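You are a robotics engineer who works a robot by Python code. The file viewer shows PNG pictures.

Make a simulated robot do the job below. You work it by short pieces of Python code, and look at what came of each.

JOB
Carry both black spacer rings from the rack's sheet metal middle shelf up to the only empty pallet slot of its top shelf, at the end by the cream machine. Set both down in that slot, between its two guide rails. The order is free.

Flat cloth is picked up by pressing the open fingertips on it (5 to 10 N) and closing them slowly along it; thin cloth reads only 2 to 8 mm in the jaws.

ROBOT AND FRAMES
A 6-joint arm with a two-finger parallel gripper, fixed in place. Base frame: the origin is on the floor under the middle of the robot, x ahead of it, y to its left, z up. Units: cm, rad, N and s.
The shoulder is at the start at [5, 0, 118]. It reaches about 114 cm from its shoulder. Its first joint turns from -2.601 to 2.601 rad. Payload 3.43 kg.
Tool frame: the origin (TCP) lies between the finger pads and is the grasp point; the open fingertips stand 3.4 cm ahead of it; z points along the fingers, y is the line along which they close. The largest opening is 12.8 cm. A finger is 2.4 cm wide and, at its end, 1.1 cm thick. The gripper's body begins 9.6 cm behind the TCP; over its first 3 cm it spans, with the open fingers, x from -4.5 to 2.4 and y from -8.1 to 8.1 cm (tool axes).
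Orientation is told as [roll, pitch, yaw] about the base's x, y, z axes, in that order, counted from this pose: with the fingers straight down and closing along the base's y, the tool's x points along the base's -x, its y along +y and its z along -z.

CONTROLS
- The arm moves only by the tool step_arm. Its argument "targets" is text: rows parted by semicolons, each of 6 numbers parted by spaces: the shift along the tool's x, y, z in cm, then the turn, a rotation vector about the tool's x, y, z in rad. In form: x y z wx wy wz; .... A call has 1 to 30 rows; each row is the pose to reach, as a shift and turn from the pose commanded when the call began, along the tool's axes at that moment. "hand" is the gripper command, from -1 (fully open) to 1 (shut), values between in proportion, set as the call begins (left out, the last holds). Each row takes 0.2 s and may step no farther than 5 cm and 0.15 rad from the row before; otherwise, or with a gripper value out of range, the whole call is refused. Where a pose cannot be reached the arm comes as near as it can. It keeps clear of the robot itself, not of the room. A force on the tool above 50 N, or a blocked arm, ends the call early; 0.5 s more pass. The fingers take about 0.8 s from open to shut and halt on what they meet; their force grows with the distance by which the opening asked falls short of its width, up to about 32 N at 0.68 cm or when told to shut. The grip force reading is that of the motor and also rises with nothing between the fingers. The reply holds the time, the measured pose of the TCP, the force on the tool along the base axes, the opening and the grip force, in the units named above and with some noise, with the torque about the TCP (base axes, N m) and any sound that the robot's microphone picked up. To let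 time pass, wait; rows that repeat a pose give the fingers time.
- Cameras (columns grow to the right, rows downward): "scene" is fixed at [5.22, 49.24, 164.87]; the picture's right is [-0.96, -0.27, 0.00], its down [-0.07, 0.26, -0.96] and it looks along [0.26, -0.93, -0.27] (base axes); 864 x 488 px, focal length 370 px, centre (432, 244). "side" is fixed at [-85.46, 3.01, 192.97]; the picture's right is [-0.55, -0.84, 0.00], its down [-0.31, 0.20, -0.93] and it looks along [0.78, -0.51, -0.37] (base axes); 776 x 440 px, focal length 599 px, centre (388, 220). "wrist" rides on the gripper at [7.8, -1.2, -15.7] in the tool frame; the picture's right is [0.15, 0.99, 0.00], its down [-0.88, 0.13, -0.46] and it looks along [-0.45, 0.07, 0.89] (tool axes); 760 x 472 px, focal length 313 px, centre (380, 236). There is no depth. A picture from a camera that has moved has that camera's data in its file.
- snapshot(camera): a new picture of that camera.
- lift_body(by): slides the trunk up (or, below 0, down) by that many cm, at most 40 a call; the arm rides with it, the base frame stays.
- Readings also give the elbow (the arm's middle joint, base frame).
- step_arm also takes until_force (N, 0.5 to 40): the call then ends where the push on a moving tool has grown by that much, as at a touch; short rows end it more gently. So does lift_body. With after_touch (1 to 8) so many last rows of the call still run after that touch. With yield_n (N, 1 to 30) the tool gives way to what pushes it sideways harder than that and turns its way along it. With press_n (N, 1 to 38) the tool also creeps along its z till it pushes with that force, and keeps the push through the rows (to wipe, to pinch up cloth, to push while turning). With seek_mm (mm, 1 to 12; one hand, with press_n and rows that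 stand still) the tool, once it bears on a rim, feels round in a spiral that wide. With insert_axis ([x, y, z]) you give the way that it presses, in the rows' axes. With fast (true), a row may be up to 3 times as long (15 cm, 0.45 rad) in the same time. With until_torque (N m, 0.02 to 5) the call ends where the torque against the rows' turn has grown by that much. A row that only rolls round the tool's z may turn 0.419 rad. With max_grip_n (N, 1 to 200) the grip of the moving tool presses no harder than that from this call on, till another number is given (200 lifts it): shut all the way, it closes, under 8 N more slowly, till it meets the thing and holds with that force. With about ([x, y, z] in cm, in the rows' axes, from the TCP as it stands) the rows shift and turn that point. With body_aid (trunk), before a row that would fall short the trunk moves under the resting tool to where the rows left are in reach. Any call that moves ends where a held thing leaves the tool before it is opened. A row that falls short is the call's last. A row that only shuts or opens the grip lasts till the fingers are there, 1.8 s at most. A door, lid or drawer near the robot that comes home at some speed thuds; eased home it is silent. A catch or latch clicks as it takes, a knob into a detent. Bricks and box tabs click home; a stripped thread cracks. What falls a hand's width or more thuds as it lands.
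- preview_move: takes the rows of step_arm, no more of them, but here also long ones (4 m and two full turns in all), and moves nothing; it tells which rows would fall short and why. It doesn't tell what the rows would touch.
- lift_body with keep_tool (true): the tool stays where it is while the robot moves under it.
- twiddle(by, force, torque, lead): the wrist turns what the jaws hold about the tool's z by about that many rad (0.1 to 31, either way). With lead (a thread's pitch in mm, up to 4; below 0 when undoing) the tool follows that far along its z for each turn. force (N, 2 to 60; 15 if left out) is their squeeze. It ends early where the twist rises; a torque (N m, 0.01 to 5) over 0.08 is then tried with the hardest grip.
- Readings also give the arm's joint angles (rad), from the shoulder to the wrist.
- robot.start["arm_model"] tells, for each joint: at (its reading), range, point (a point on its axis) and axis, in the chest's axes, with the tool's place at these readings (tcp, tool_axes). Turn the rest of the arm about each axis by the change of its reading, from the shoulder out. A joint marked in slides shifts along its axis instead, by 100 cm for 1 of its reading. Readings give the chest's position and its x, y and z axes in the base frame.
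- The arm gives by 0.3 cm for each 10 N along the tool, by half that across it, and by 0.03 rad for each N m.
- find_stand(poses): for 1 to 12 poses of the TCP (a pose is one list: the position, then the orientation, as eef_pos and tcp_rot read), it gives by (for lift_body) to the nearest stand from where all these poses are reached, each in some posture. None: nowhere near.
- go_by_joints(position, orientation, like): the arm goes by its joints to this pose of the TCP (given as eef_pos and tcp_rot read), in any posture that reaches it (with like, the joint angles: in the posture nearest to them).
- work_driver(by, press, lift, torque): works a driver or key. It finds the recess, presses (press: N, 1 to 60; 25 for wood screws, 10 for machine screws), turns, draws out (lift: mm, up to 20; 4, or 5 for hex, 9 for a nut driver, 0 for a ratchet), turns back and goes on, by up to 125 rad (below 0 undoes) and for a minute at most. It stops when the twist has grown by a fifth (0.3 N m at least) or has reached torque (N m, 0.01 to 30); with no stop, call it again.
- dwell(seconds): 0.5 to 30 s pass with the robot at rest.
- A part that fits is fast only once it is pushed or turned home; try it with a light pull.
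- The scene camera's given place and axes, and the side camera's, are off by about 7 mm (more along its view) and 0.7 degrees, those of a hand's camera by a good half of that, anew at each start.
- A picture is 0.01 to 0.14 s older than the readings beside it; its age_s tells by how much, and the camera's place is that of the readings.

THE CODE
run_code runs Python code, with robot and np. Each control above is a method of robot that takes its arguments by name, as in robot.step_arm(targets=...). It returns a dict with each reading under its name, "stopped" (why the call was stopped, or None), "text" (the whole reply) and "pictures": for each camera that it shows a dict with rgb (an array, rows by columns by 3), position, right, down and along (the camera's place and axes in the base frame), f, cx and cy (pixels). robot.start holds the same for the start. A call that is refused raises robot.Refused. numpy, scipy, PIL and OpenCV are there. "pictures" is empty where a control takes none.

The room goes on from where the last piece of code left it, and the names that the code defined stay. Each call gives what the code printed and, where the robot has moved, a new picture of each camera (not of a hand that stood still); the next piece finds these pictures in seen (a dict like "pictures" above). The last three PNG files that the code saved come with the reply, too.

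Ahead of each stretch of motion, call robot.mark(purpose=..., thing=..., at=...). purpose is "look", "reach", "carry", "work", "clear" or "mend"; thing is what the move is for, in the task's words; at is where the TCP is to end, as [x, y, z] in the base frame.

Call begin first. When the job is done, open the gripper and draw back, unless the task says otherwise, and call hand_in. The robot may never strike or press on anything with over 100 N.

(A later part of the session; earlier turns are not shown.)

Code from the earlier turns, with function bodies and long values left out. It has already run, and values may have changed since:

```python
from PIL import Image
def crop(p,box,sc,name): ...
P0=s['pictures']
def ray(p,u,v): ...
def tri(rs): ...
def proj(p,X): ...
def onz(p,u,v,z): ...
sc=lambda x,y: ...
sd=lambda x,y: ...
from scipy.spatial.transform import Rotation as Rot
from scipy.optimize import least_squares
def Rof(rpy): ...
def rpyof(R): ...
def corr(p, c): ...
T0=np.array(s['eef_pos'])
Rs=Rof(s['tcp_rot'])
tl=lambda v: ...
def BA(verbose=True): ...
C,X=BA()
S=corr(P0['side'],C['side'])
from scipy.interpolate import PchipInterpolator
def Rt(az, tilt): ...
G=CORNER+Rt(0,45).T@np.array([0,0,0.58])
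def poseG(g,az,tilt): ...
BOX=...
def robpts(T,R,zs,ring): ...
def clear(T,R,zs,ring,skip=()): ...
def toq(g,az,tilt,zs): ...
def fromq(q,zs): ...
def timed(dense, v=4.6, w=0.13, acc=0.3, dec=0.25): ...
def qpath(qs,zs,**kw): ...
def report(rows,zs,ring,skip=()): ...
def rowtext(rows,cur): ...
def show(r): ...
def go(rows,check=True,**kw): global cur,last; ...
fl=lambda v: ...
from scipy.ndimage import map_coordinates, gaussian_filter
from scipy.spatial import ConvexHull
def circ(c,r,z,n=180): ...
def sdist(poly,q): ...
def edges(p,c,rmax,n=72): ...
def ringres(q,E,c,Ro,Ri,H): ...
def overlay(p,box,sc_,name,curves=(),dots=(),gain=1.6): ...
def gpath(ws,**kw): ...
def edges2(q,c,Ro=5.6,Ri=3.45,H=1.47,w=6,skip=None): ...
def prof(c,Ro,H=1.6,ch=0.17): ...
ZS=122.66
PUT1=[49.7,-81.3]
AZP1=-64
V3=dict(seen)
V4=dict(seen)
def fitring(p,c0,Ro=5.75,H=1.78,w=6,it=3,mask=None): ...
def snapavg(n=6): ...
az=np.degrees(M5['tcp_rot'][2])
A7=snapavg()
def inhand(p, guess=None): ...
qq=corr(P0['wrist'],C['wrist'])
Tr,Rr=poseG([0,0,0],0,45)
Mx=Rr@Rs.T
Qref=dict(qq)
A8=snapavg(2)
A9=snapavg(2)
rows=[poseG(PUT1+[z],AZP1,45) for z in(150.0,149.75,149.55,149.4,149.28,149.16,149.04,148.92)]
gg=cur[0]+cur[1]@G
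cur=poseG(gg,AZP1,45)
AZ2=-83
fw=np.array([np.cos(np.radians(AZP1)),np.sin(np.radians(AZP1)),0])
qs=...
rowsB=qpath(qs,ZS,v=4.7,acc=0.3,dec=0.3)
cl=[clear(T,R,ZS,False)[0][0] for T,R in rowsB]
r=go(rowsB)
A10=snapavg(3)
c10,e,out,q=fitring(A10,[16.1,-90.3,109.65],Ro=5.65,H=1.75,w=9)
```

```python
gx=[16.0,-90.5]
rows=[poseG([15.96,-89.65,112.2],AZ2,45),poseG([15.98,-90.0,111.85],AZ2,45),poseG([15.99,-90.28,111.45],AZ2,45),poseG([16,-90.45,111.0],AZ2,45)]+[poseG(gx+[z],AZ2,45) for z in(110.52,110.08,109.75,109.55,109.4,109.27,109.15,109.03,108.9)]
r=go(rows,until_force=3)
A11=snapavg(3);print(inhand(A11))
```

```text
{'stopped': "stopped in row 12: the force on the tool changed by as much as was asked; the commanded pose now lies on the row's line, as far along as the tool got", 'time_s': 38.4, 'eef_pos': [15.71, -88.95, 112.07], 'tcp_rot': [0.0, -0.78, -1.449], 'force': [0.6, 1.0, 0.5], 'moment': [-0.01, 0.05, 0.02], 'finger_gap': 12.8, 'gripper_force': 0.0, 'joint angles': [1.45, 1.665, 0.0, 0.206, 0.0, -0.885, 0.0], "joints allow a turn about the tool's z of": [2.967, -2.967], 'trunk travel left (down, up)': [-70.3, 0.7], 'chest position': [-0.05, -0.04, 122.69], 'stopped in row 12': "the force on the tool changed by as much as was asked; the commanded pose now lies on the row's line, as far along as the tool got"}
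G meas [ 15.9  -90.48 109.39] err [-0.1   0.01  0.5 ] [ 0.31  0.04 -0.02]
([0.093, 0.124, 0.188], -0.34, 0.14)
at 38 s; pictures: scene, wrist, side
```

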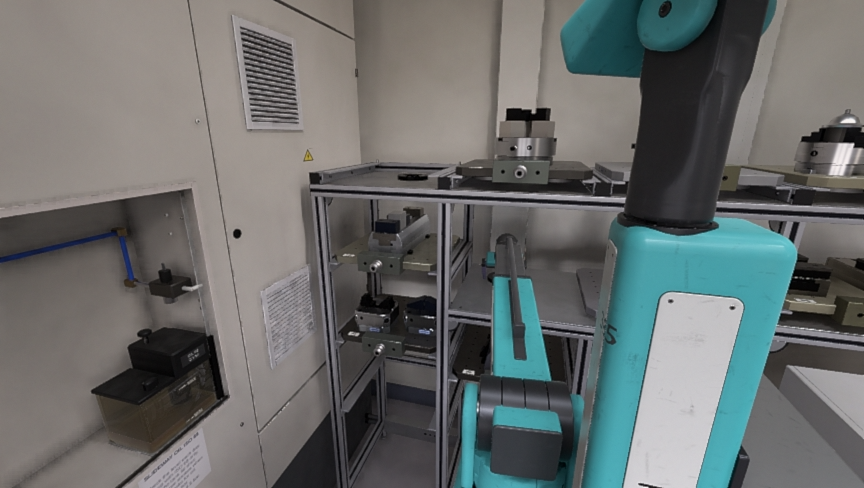

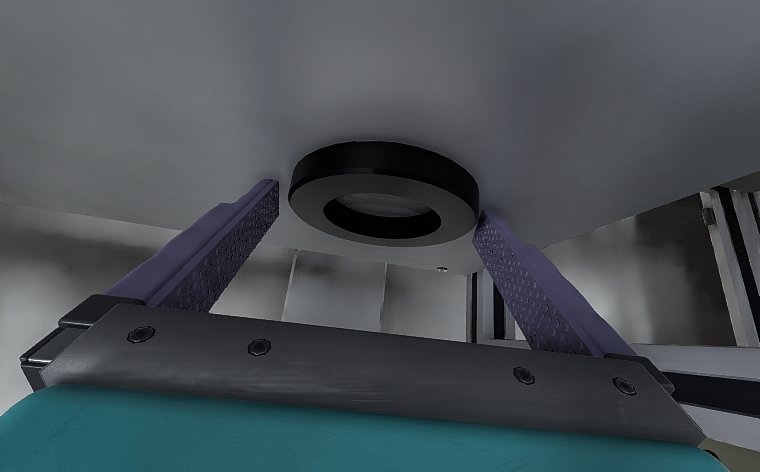

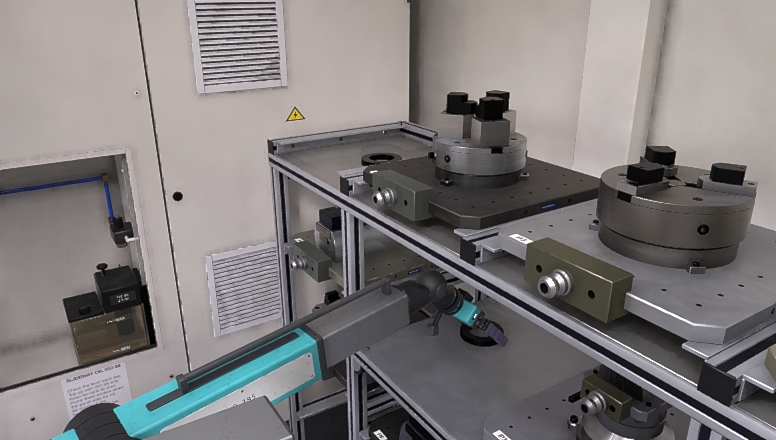

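```python
gg=cur[0]+cur[1]@G;gg[0]=15.98;cur=poseG(gg,AZ2,45)
r=go([cur],check=False,hand=1);A12=snapavg(2);print('shut',inhand(A12))
assert 11.1<r['finger_gap']<11.8
PUT2=[61.3,-71.6];AZP2=-56
robot.mark(purpose='carry',thing='far black spacer ring',at=fl(poseG(PUT2+[149.35],AZP2,45)[0]))
QA=[-83,54,16,-84,32]
qs=[toq(gg,AZ2,45,ZS),toq(gg+[-0.1,0.6,1.4],AZ2,45,ZS),toq([14.8,-80,112.0],AZ2,42,ZS),QA]
rows=qpath(qs,ZS,v=1.6,acc=0.3,dec=0.3);print(len(rows),[clear(T,R,ZS,True)[0][0] for T,R in rows])
r=go(rows);A13=snapavg(2);print('moved',inhand(A13))
```

```text
{'stopped': None, 'time_s': 39.7, 'eef_pos': [15.89, -88.78, 112.09], 'tcp_rot': [-0.001, -0.78, -1.448], 'force': [0.4, 2.6, 0.4], 'mean force': [0.14, 0.83, 0.58], 'moment': [0.15, 0.08, 0.02], 'finger_gap': 11.01, 'gripper_force': 32.1, 'joint angles': [1.449, 1.665, 0.0, 0.206, -0.002, -0.885, 0.0], "joints allow a turn about the tool's z of": [2.967, -2.967], 'trunk travel left (down, up)': [-70.3, 0.7], 'chest position': [-0.04, -0.03, 122.69]}
G meas [ 16.08 -90.31 109.41] err [0.1  0.16 0.03] [ 0.3   0.08 -0.  ]
shut ([1.413, 0.099, -0.743], -0.67, 1.05)
Traceback (most recent call last):
  File "code25", line 4, in <module>
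    assert 11.1<r['finger_gap']<11.8
           ^^^^^^^^^^^^^^^^^^^^^^^^^
AssertionError
at 40 s; pictures: scene, wrist, side
```

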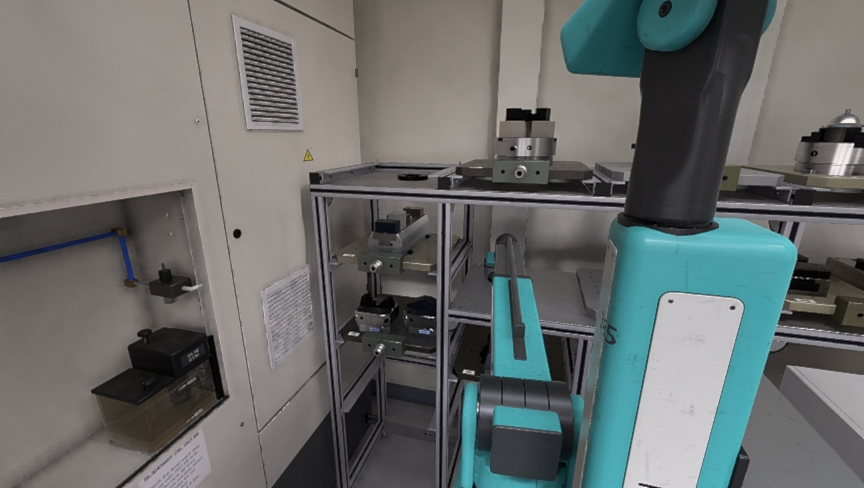

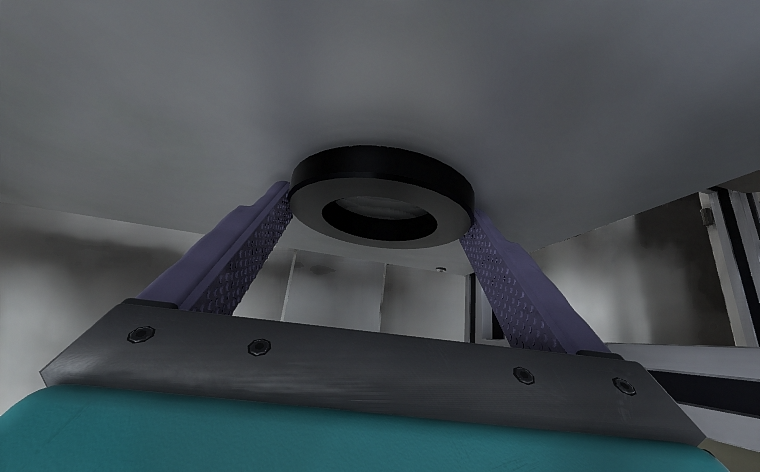

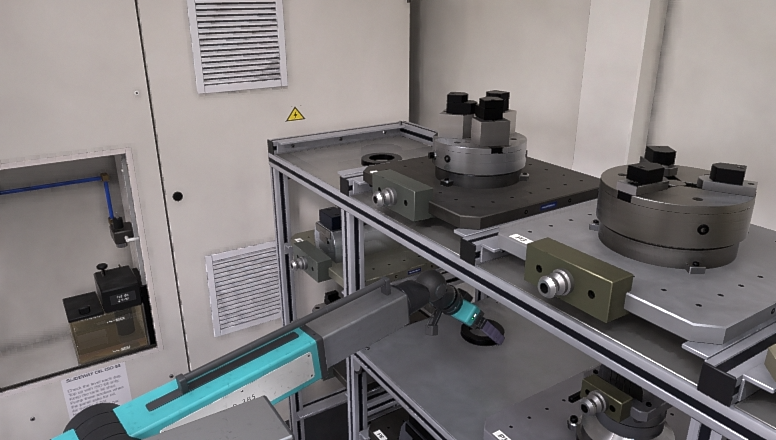

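```python
for g_ in([0.6,0,0.18,0],[0.9,0,0.18,0]): print(inhand(A12,g_),inhand(seen['wrist'],g_))
rr=robot.snapshot(camera='wrist');print(rr['text']);print(inhand(rr['pictures']['wrist'],[0.8,0,.18,0]))
overlay(A11,(230,120,550,280),4,'a.png',gain=2.2)
overlay(A12,(230,120,550,280),4,'b.png',gain=2.2)
overlay(seen['side'],(430,290,530,365),10,'c.png',gain=1.8)
```

```text
([0.469, -0.002, 0.224], -0.52, 0.26) ([0.468, -0.001, 0.225], -0.52, 0.29)
([0.468, -0.002, 0.224], -0.52, 0.25) ([0.466, -0.002, 0.226], -0.51, 0.29)
taken
([0.467, -0.002, 0.225], -0.52, 0.3)
at 40 s; pictures: a.png, b.png, c.png
```

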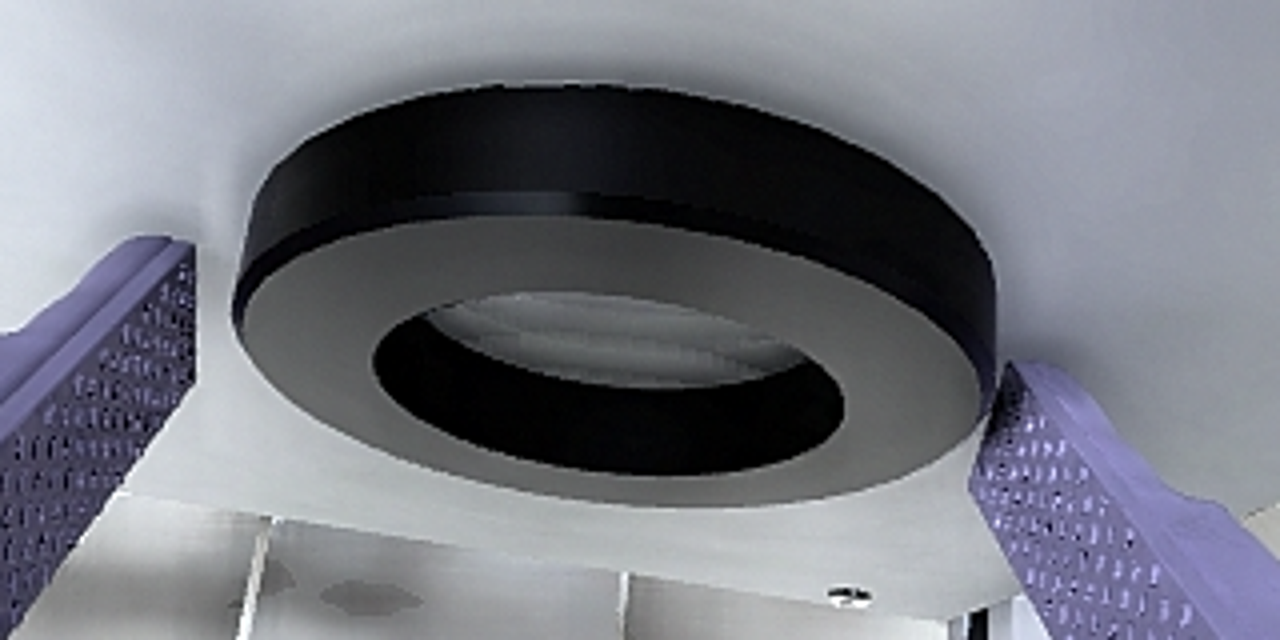

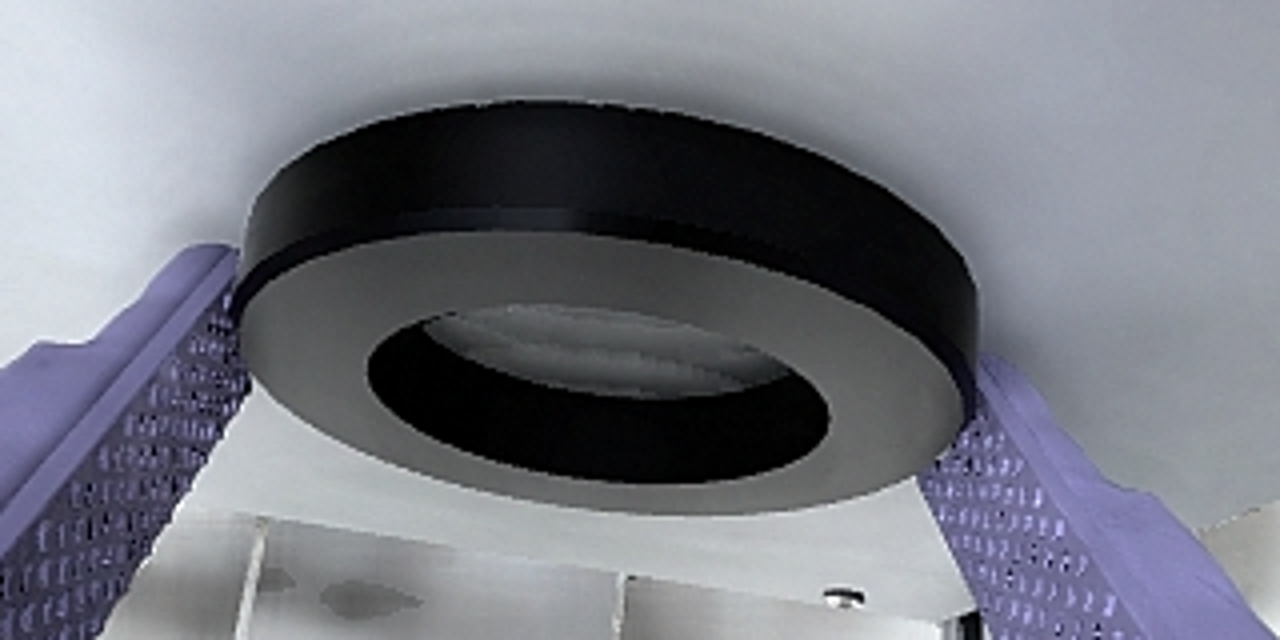

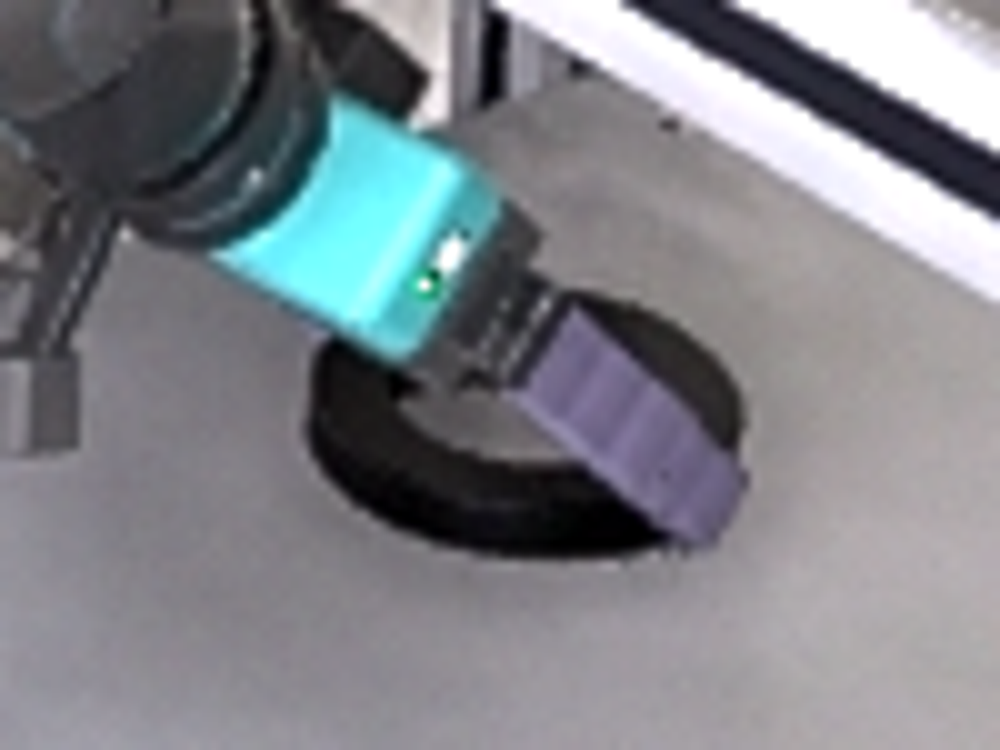

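```python
fw=np.array([np.cos(np.radians(AZ2)),np.sin(np.radians(AZ2)),0])
gg=np.array([16.04,-90.33,109.41])+0.6*fw
robot.mark(purpose='mend',thing='far black spacer ring',at=fl(poseG(gg,AZ2,45)[0]))
g_old=cur[0]+cur[1]@G
r=go([poseG(g_old+(gg-g_old)*t,AZ2,45) for t in(0,0,0.05,0.55,1)],check=False,hand=-0.92)
A14=snapavg(2);print('open',inhand(A14,[0,0,.18,0]))
```

```text
{'stopped': None, 'time_s': 41.3, 'eef_pos': [15.88, -89.24, 111.96], 'tcp_rot': [0.0, -0.78, -1.448], 'force': [-0.8, 1.9, 3.0], 'moment': [0.04, -0.12, 0.11], 'finger_gap': 12.32, 'gripper_force': 0.0, 'joint angles': [1.449, 1.663, 0.0, 0.209, 0.0, -0.885, 0.0], "joints allow a turn about the tool's z of": [2.967, -2.967], 'trunk travel left (down, up)': [-70.3, 0.7], 'chest position': [-0.06, -0.01, 122.7]}
G meas [ 16.07 -90.77 109.28] err [-0.04  0.14 -0.12] [0.31 0.04 0.04]
open ([0.034, -0.014, 0.186], -0.35, 0.1)
at 41 s; pictures: scene, wrist, side
```

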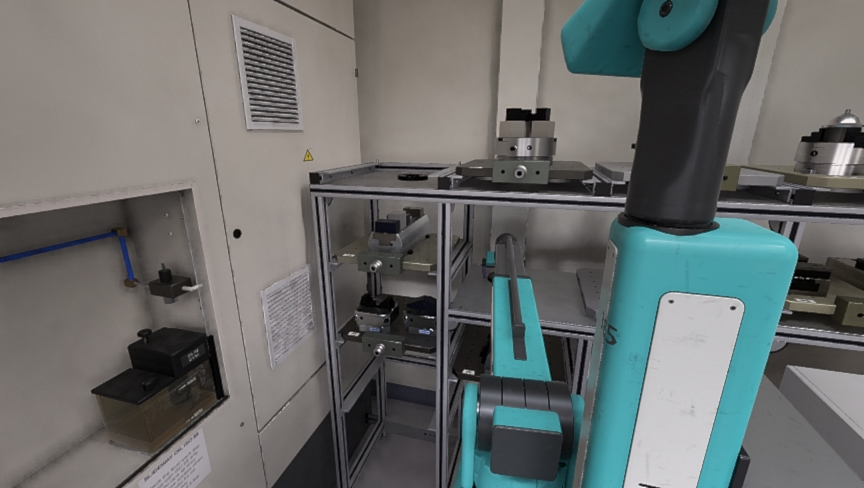

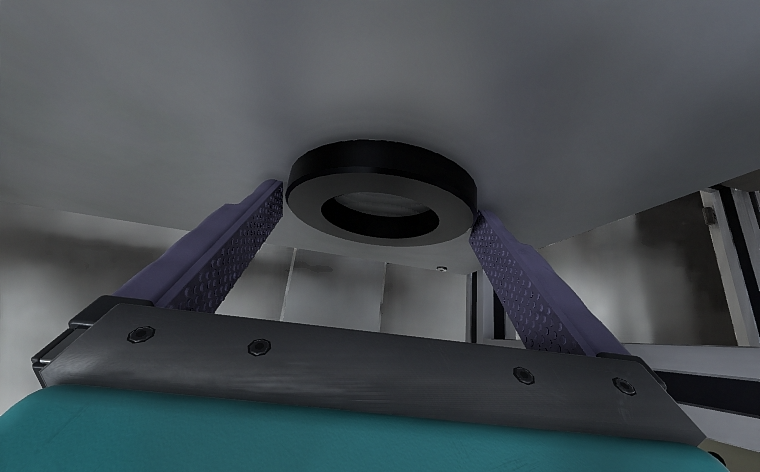

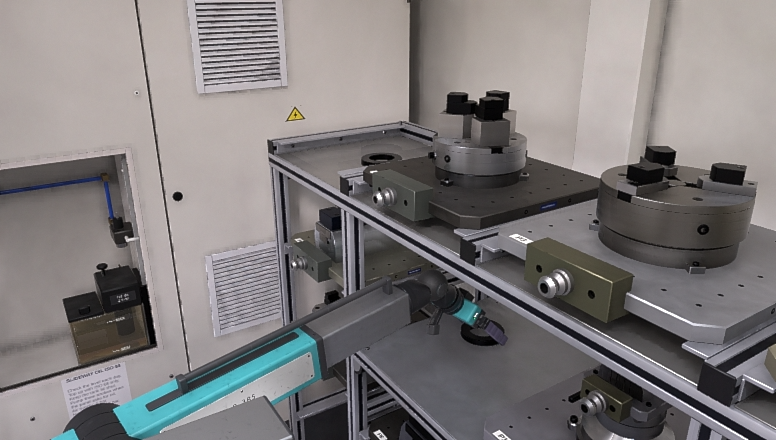

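```python
gg=gg+[0,0,0.1]
r=go([poseG(gg,AZ2,45)]*4,check=False,hand=1)
A15=snapavg(2);print('shut',inhand(A15,[0,0,.18,0]),inhand(A15,[0.4,0,.18,0]))
```

```text
{'stopped': None, 'time_s': 42.6, 'eef_pos': [15.91, -89.33, 112.11], 'tcp_rot': [0.001, -0.778, -1.45], 'force': [-1.3, 1.0, -0.3], 'mean force': [-1.6, 0.17, -0.08], 'moment': [-0.26, 0.02, -0.14], 'finger_gap': 11.03, 'gripper_force': 32.1, 'joint angles': [1.449, 1.665, 0.0, 0.211, -0.003, -0.887, 0.003], "joints allow a turn about the tool's z of": [2.967, -2.967], 'trunk travel left (down, up)': [-70.3, 0.7], 'chest position': [-0.05, -0.08, 122.69]}
G meas [ 16.1  -90.85 109.43] err [-0.01  0.05 -0.07] [ 0.43  0.01 -0.04]
shut ([-0.09, 0.005, 0.14], -0.33, 0.14) ([-0.089, 0.005, 0.14], -0.33, 0.15)
at 43 s; pictures: scene, wrist, side
```

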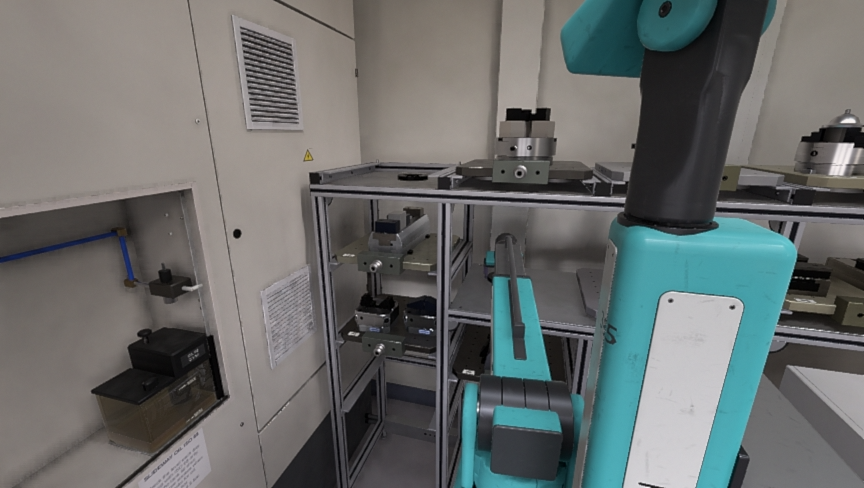

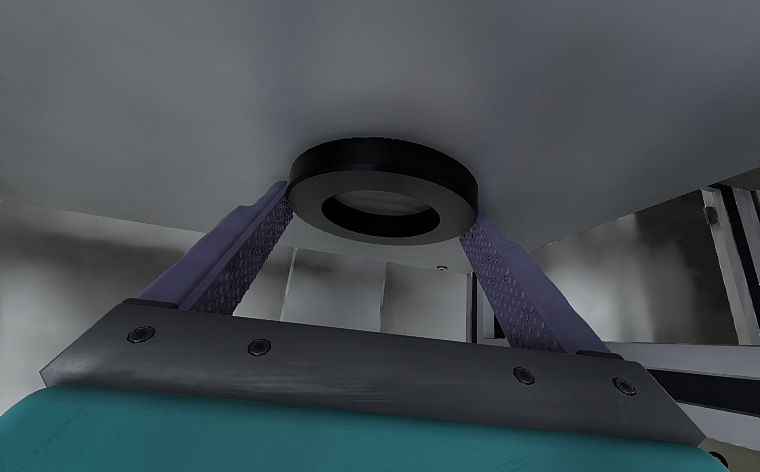

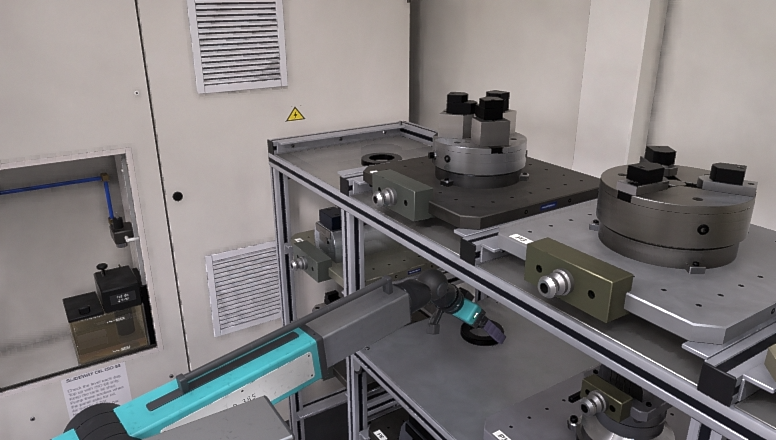

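```python
PUT2=[61.3,-71.6];AZP2=-56
robot.mark(purpose='carry',thing='far black spacer ring',at=fl(poseG(PUT2+[149.35],AZP2,45)[0]))
rows=gpath([[*gg,AZ2,45],[*(gg+[-0.1,0.6,1.0]),AZ2,45],[14.9,-81,110.9,AZ2,44]],v=1.7,acc=0.34,dec=0.34);print(len(rows))
r=go(rows);A16=snapavg(2);print('moved',inhand(A16,[-.09,0,.14,0]))
```

```text
9
{'stopped': None, 'time_s': 44.8, 'eef_pos': [14.86, -79.51, 113.51], 'tcp_rot': [-0.001, -0.761, -1.449], 'force': [-0.5, 0.7, -6.8], 'moment': [0.08, 0.01, -0.02], 'finger_gap': 11.03, 'gripper_force': 32.0, 'joint angles': [1.447, 1.705, 0.0, 0.117, -0.003, -0.944, 0.003], "joints allow a turn about the tool's z of": [2.967, -2.967], 'trunk travel left (down, up)': [-70.3, 0.7], 'chest position': [0.01, -0.05, 122.93]}
G meas [ 15.04 -80.99 110.8 ] err [ 0.14 -0.01 -0.09] [ 0.39  0.09 -0.06]
moved ([-0.091, 0.007, 0.14], -0.3, 0.15)
at 45 s; pictures: scene, wrist, side
```

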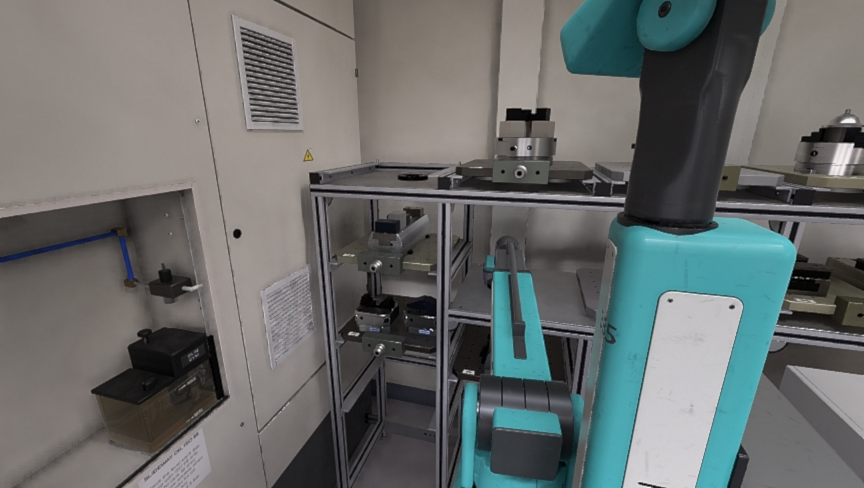

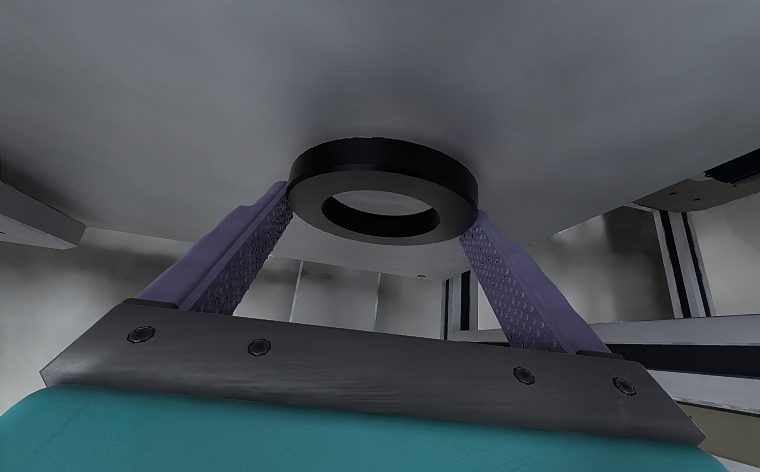

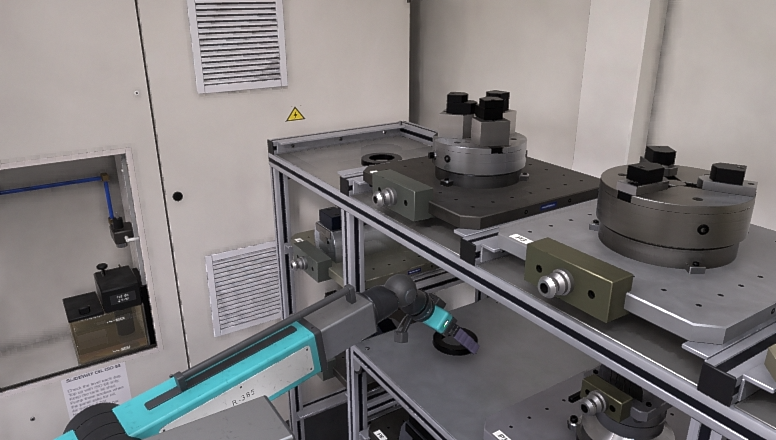

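```python
gg=cur[0]+cur[1]@G
QA=[-82,53.9,20,-83.5,31];QB=[-47,63,43,-52,35]
qs=np.array([toq(gg,AZ2,44,ZS),toq([14.0,-72,112.6],AZ2,39,ZS),QA,[-64,53.7,33,-73,25],QB,toq([54,-50.5,151.8],-51,43.5,ZS),toq([58,-61,153],-54,45,ZS),toq([60.7,-69.8,151.6],-55.5,45,ZS),toq(PUT2+[150.2],AZP2,45,ZS)],float)
ps=[fromq(q,ZS) for q in qs];u=np.concatenate([[0],np.cumsum([np.linalg.norm(b[0]-a[0])+1 for a,b in zip(ps,ps[1:])])]);f=PchipInterpolator(u,qs)
legs=[timed([fromq(f(t),ZS) for t in np.linspace(a,b,1500)],v=1.8,acc=0.34,dec=0.34) for a,b in((u[0],u[2]),(u[2],u[4]),(u[4],u[-1]))]
for L in legs: print(len(L),[clear(T,R,ZS,True)[0][0] for T,R in L],max(clear(T,R,ZS,True)[2] for T,R in L),max(clear(T,R,ZS,True)[3] for T,R in L))
print(robot.preview_move(targets=rowtext(sum(legs,[])[::-3][::-1],cur))['text'])
r=go(legs[0]);A17=snapavg(2);print('moved',inhand(A17,[-.09,0,.14,0]))
```

```text
13 [1.2, 1.3, 1.4, 1.6, 1.9, 2.2, 2.7, 3.2, 3.8, 4.4, 5.1, 5.4, 5.4] 20.0 79.0
28 [5.5, 5.7, 5.9, 5.9, 5.1, 3.9, 3.2, 3.4, 3.3, 3.1, 2.8, 3.4, 3.8, 4.6, 5.2, 5.9, 6.5, 7.0, 7.5, 7.9, 8.2, 8.4, 8.6, 8.7, 8.7, 8.6, 8.4, 8.3] 43.0 100.9
23 [8.1, 7.8, 7.2, 6.6, 6.0, 5.4, 5.1, 4.6, 4.3, 3.8, 3.6, 3.7, 3.6, 3.5, 3.4, 3.3, 3.3, 3.1, 2.9, 2.5, 1.7, 1.0, 0.6] 43.7 97.8
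every row is in reach
{'stopped': None, 'time_s': 47.9, 'eef_pos': [13.48, -62.59, 119.78], 'tcp_rot': [-0.002, -0.545, -1.456], 'force': [-0.8, 0.7, -7.7], 'moment': [0.05, -0.02, -0.04], 'finger_gap': 11.03, 'gripper_force': 31.9, 'joint angles': [1.429, 1.915, 0.0, 0.016, -0.016, -1.37, 0.024], "joints allow a turn about the tool's z of": [2.967, -2.967], 'trunk travel left (down, up)': [-70.3, 0.7], 'chest position': [-0.0, -0.04, 122.93]}
G meas [ 13.57 -63.46 116.81] err [-0.    0.16 -0.23] [-0.24  0.07  0.02]
moved ([-0.092, 0.007, 0.139], -0.29, 0.15)
at 48 s; pictures: scene, wrist, side
```

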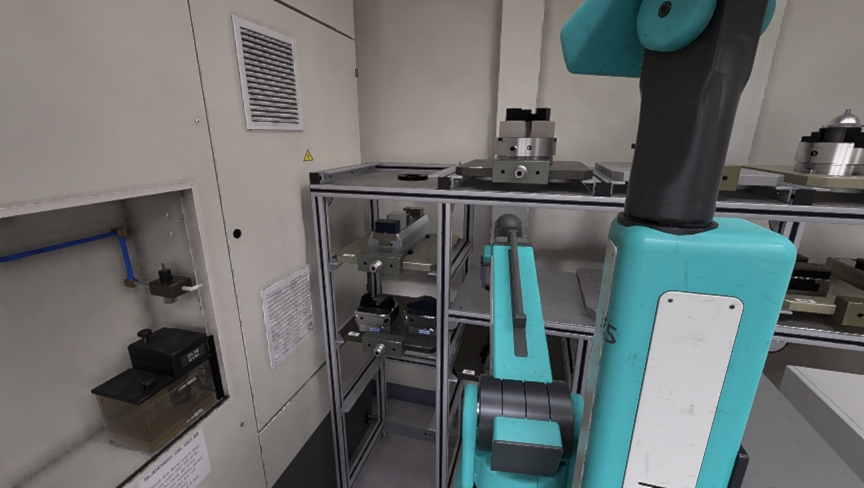

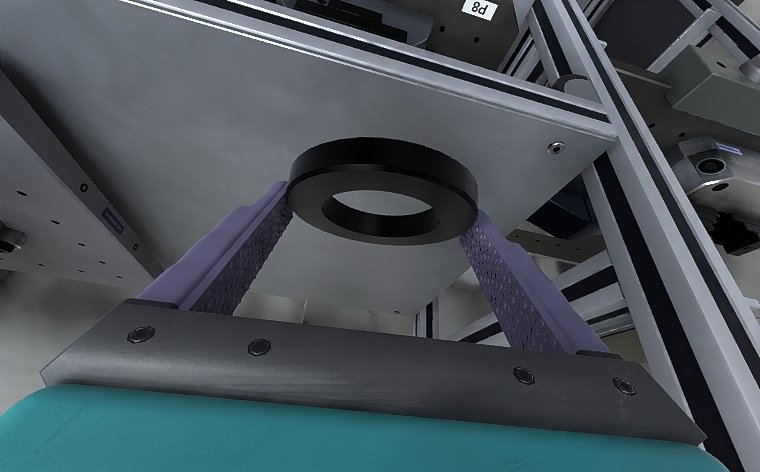

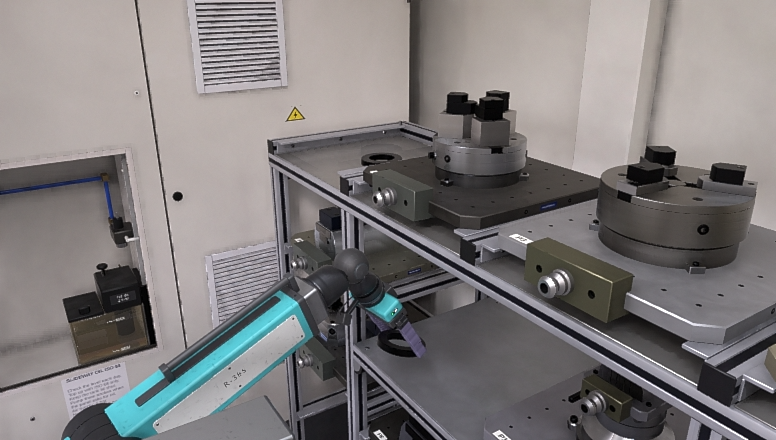

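```python
pc=onz(corr(A17,C['wrist']),614,128,108.6);print('post corner',pc,'screw',onz(corr(A17,C['wrist']),556,148,108.8))
assert pc[0]>29.7 and pc[1]<-59.3
r=go(legs[1]);A18=snapavg(2);print('moved',inhand(A18,[-.09,0,.14,0]))
```

```text
post corner [ 29.57 -59.59 108.6 ] screw [ 26.84 -62.29 108.8 ]
Traceback (most recent call last):
  File "code31", line 3, in <module>
    assert pc[0]>29.7 and pc[1]<-59.3
           ^^^^^^^^^^^^^^^^^^^^^^^^^^
AssertionError
at 48 s; pictures: none, as the robot has not moved
```

```python
q=corr(A17,C['wrist'])
overlay(A17,(500,20,760,300),4,'a.png',[proj(q,[[x,y,95],[x,y,125]]) for x,y in((30.4,-60),(30.4,-64),(34.4,-60))]+[proj(q,[[15,-60,108.6],[30.4,-60,108.6]])],gain=1.3)
```

```text
at 48 s; pictures: a.png
```

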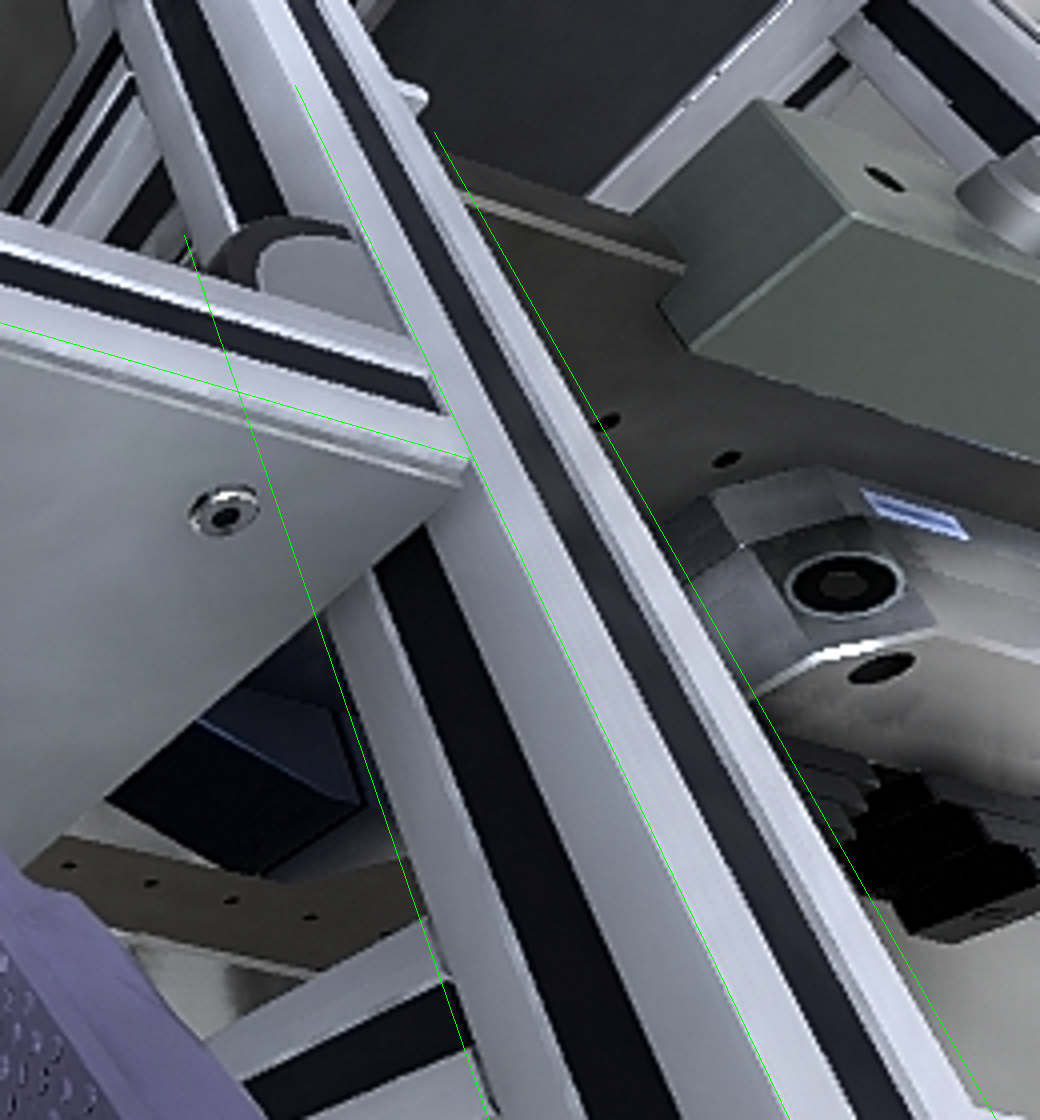

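```python
r=go(legs[1]);A18=snapavg(1);h=inhand(A18,[-.09,0,.14,0]);print('moved',h)
assert not r['stopped'] and np.linalg.norm(np.array(h[0])-[-.09,0,.14])<0.25 and abs(h[1])<4
r=go(legs[2]);A19=snapavg(1);print('moved',inhand(A19,[-.09,0,.14,0]))
```

```text
{'stopped': None, 'time_s': 54.0, 'eef_pos': [45.17, -44.71, 145.67], 'tcp_rot': [0.001, -0.608, -0.906], 'force': [0.4, 0.1, -7.6], 'moment': [0.07, 0.0, 0.01], 'finger_gap': 11.03, 'gripper_force': 31.7, 'joint angles': [0.817, 2.321, 0.0, 0.11, -0.052, -1.716, 0.066], "joints allow a turn about the tool's z of": [2.793, -2.967], 'trunk travel left (down, up)': [-70.3, 0.7], 'chest position': [0.05, -0.02, 122.93]}
G meas [ 45.83 -45.54 142.76] err [0.06 0.11 0.2 ] [0.16 0.06 0.12]
moved ([-0.134, -0.014, 0.154], -0.08, 0.31)
{'stopped': None, 'time_s': 59.7, 'eef_pos': [60.52, -70.16, 152.95], 'tcp_rot': [0.002, -0.788, -0.976], 'force': [0.2, 0.0, -6.9], 'moment': [0.07, 0.04, 0.01], 'finger_gap': 11.03, 'gripper_force': 32.0, 'joint angles': [0.887, 2.155, 0.0, 0.344, -0.061, -1.37, 0.075], "joints allow a turn about the tool's z of": [2.793, -2.967], 'trunk travel left (down, up)': [-70.3, 0.7], 'chest position': [0.06, -0.04, 122.93]}
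G meas [ 61.4  -71.45 150.28] err [0.09 0.15 0.08] [-0.08 -0.15  0.16]
moved ([-0.115, 0.015, 0.148], -0.3, 0.15)
at 60 s; pictures: scene, wrist, side
```

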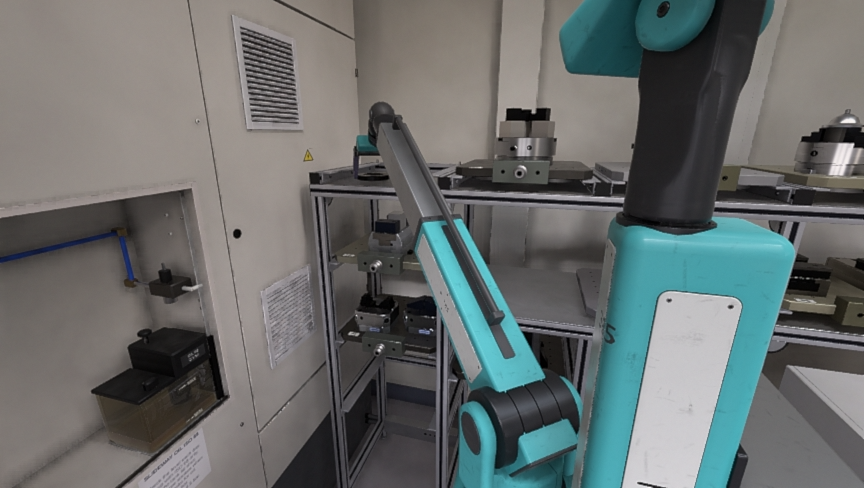

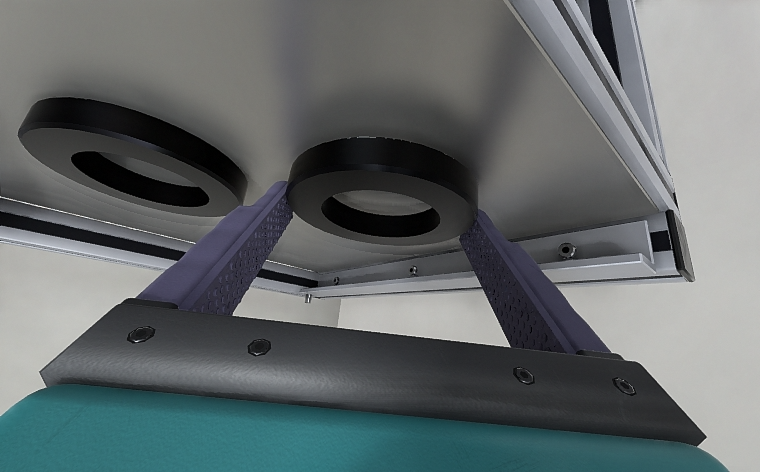

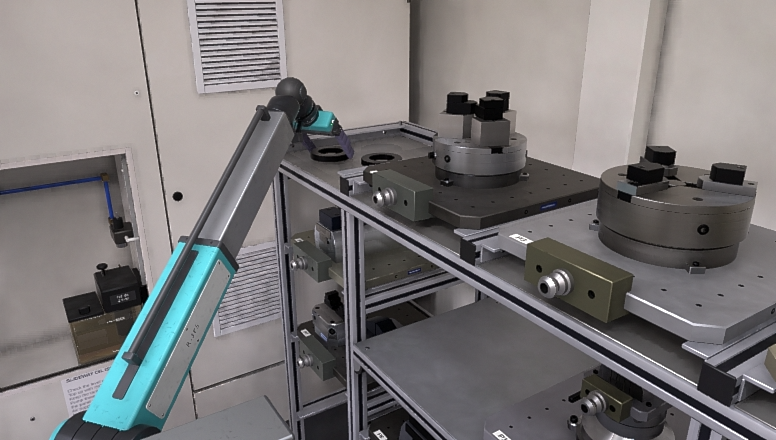

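```python
rows=[poseG(PUT2+[z],AZP2,45) for z in(149.95,149.72,149.54,149.4,149.28,149.16,149.04,148.92)]
r=go(rows,until_force=5)
assert r['stopped'] or r['force'][2]>-3
gg=cur[0]+cur[1]@G
fw=np.array([np.cos(np.radians(AZP2)),np.sin(np.radians(AZP2)),0])
gend=gg-22*fw+[0,0,6]
robot.mark(purpose='clear',thing='second black spacer ring',at=fl(poseG(gend,AZP2,45)[0]))
r=go([cur],check=False,hand=-1)
assert r['finger_gap']>12.5
cur=poseG(gg,AZP2,45)
rows=gpath([[*gg,AZP2,45],[*(gg-2.5*fw+[0,0,2.8]),AZP2,45],[*(gg-10*fw+[0,0,5.2]),AZP2,45],[*gend,AZP2,45]],v=3.8,acc=0.3,dec=0.3)
print([clear(T,R,ZS,False) for T,R in rows])
r=go(rows)
```

```text
{'stopped': "stopped in row 6: the force on the tool changed by as much as was asked; the commanded pose now lies on the row's line, as far along as the tool got", 'time_s': 61.3, 'eef_pos': [60.5, -70.16, 152.15], 'tcp_rot': [0.002, -0.787, -0.976], 'force': [-0.1, -1.4, -6.7], 'moment': [0.07, 0.05, 0.0], 'finger_gap': 11.03, 'gripper_force': 32.3, 'joint angles': [0.887, 2.147, 0.0, 0.339, -0.061, -1.363, 0.077], "joints allow a turn about the tool's z of": [2.793, -2.967], 'trunk travel left (down, up)': [-70.3, 0.7], 'chest position': [0.06, -0.04, 122.93], 'stopped in row 6': "the force on the tool changed by as much as was asked; the commanded pose now lies on the row's line, as far along as the tool got"}
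G meas [ 61.38 -71.45 149.48] err [0.07 0.15 0.56] [-0.03 -0.12  0.16]
{'stopped': None, 'time_s': 62.9, 'eef_pos': [60.39, -70.26, 151.99], 'tcp_rot': [0.0, -0.785, -0.976], 'force': [0.3, -0.3, 0.8], 'mean force': [-0.14, 0.27, -1.99], 'moment': [-0.07, -0.01, 0.02], 'finger_gap': 12.81, 'gripper_force': 0.0, 'joint angles': [0.887, 2.145, 0.0, 0.34, -0.063, -1.363, 0.077], "joints allow a turn about the tool's z of": [2.793, -2.967], 'trunk travel left (down, up)': [-70.3, 0.7], 'chest position': [-0.03, 0.04, 122.8]}
G meas [ 61.26 -71.55 149.32] err [-0.11 -0.1  -0.16] [ 0.05  0.13 -0.08]
[((1.0, 'top', 'finger'), np.float64(86.0), np.float64(33.7), np.float64(78.9)), ((2.6, 'top', 'finger'), np.float64(85.7), np.float64(35.2), np.float64(80.3)), ((4.0, 'rbay', 'finger'), np.float64(84.3), np.float64(37.1), np.float64(82.3)), ((5.0, 'rbay', 'finger'), np.float64(82.2), np.float64(39.1), np.float64(84.3)), ((5.5, 'rbay', 'finger'), np.float64(79.8), np.float64(41.0), np.float64(86.2)), ((5.8, 'rbay', 'finger'), np.float64(77.4), np.float64(42.9), np.float64(88.1)), ((6.0, 'rbay', 'finger'), np.float64(75.2), np.float64(44.6), np.float64(89.9)), ((6.1, 'railL', 'finger'), np.float64(73.7), np.float64(45.8), np.float64(91.1)), ((5.9, 'railL', 'finger'), np.float64(73.0), np.float64(46.5), np.float64(91.7))]
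{'stopped': None, 'time_s': 65.1, 'eef_pos': [48.19, -52.05, 158.09], 'tcp_rot': [0.001, -0.785, -0.975], 'force': [-0.2, -0.5, -0.9], 'moment': [-0.02, 0.03, 0.0], 'finger_gap': 12.81, 'gripper_force': 0.0, 'joint angles': [0.845, 2.379, 0.0, 0.209, -0.093, -1.597, 0.091], "joints allow a turn about the tool's z of": [2.793, -2.967], 'trunk travel left (down, up)': [-70.3, 0.7], 'chest position': [-0.03, 0.04, 122.8]}
G meas [ 49.06 -53.34 155.42] err [-0.02 -0.13 -0.06] [ 0.04 -0.02  0.18]
at 65 s; pictures: scene, wrist, side
```

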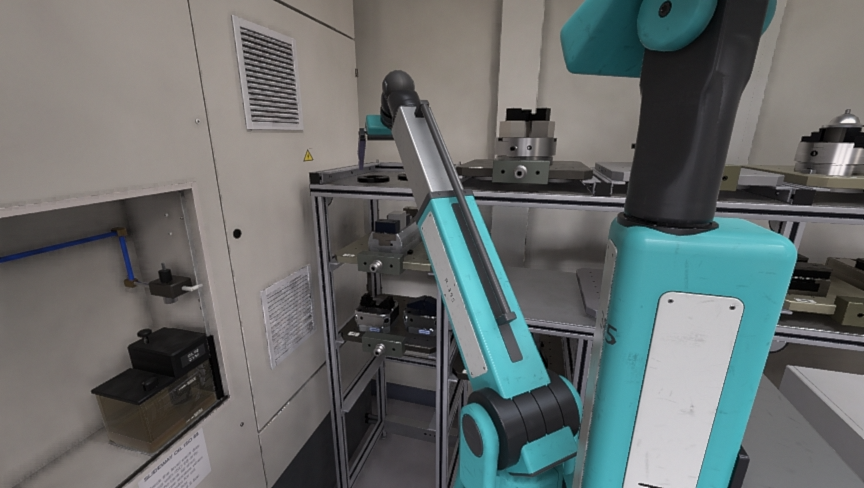

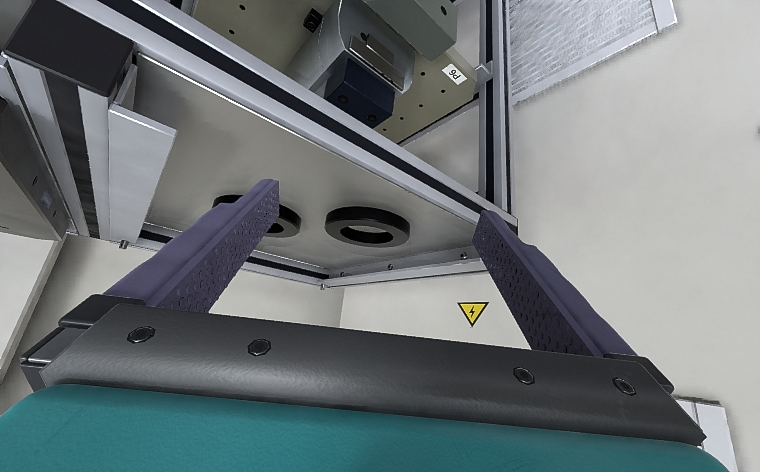

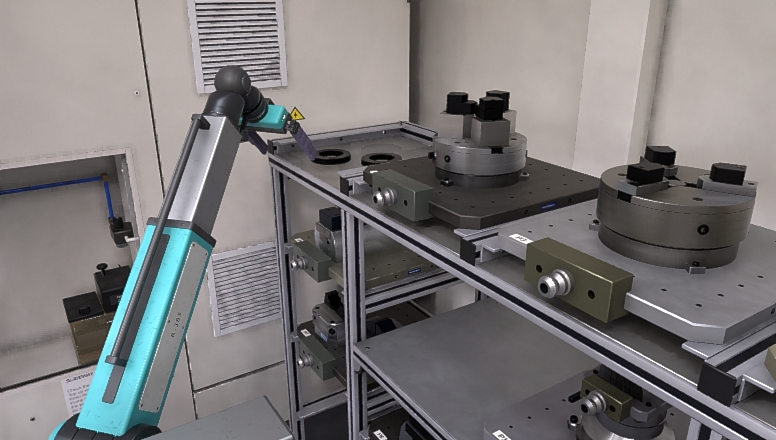

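```python
print('ring2',fitring(seen['wrist'],[61.3,-71.5,149.6],Ro=5.65,H=1.75,w=3)[:2])
print('side',onz(S,331,156.5,149.9),onz(S,381.5,160,149.9))
overlay(seen['side'],(255,100,445,210),6,'a.png',gain=1.3)
d=np.abs(gaussian_filter(seen['side']['rgb'].astype(float).mean(2),1)-gaussian_filter(P0['side']['rgb'].astype(float).mean(2),1))
Image.fromarray(np.clip(d*4,0,255).astype(np.uint8)).save('b.png')
```

```text
ring2 (array([ 61.39, -71.66, 149.59]), np.float64(0.15661815677066196))
side [ 61.55 -71.58 149.9 ] [ 50.59 -81.52 149.9 ]
at 65 s; pictures: a.png, b.png
```

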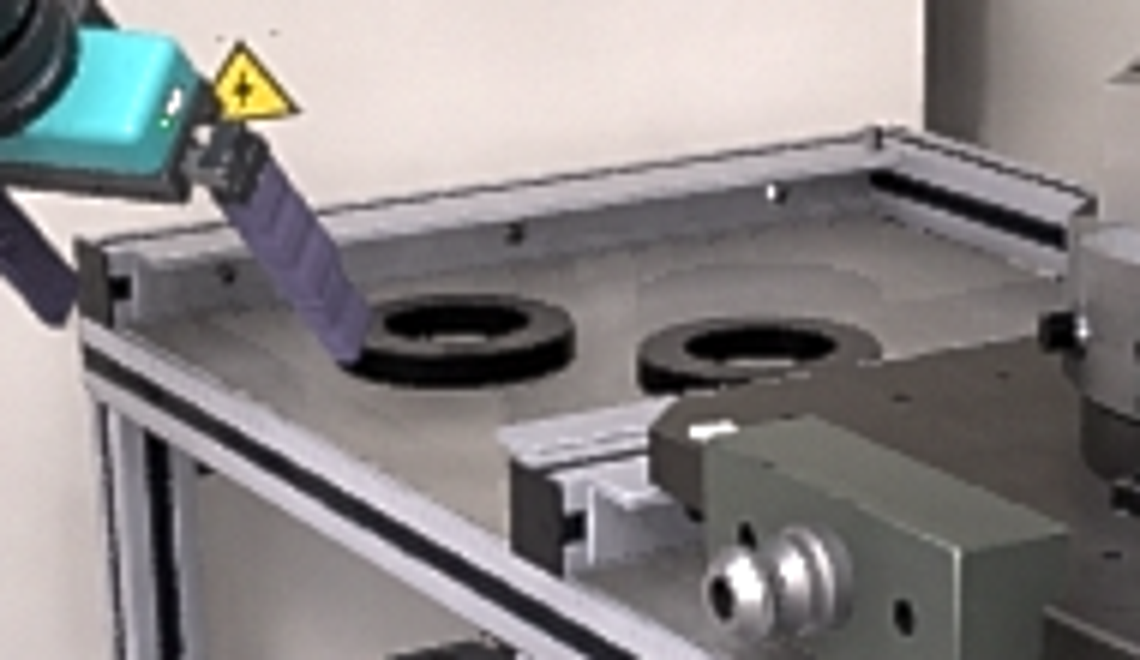

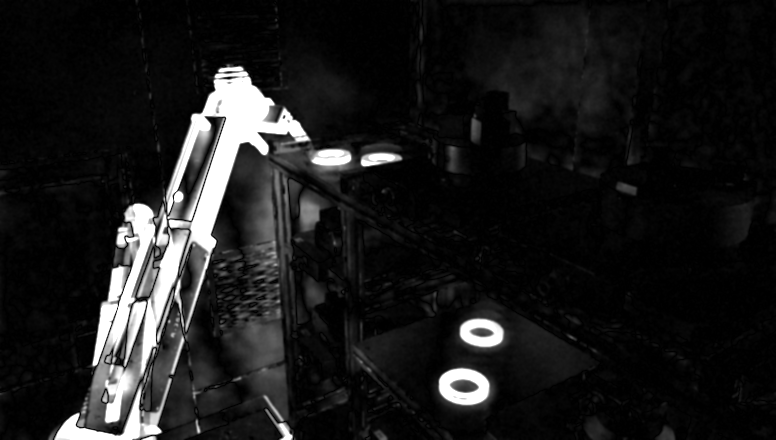

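Request:
hand_in()

```text
Handed in.
```

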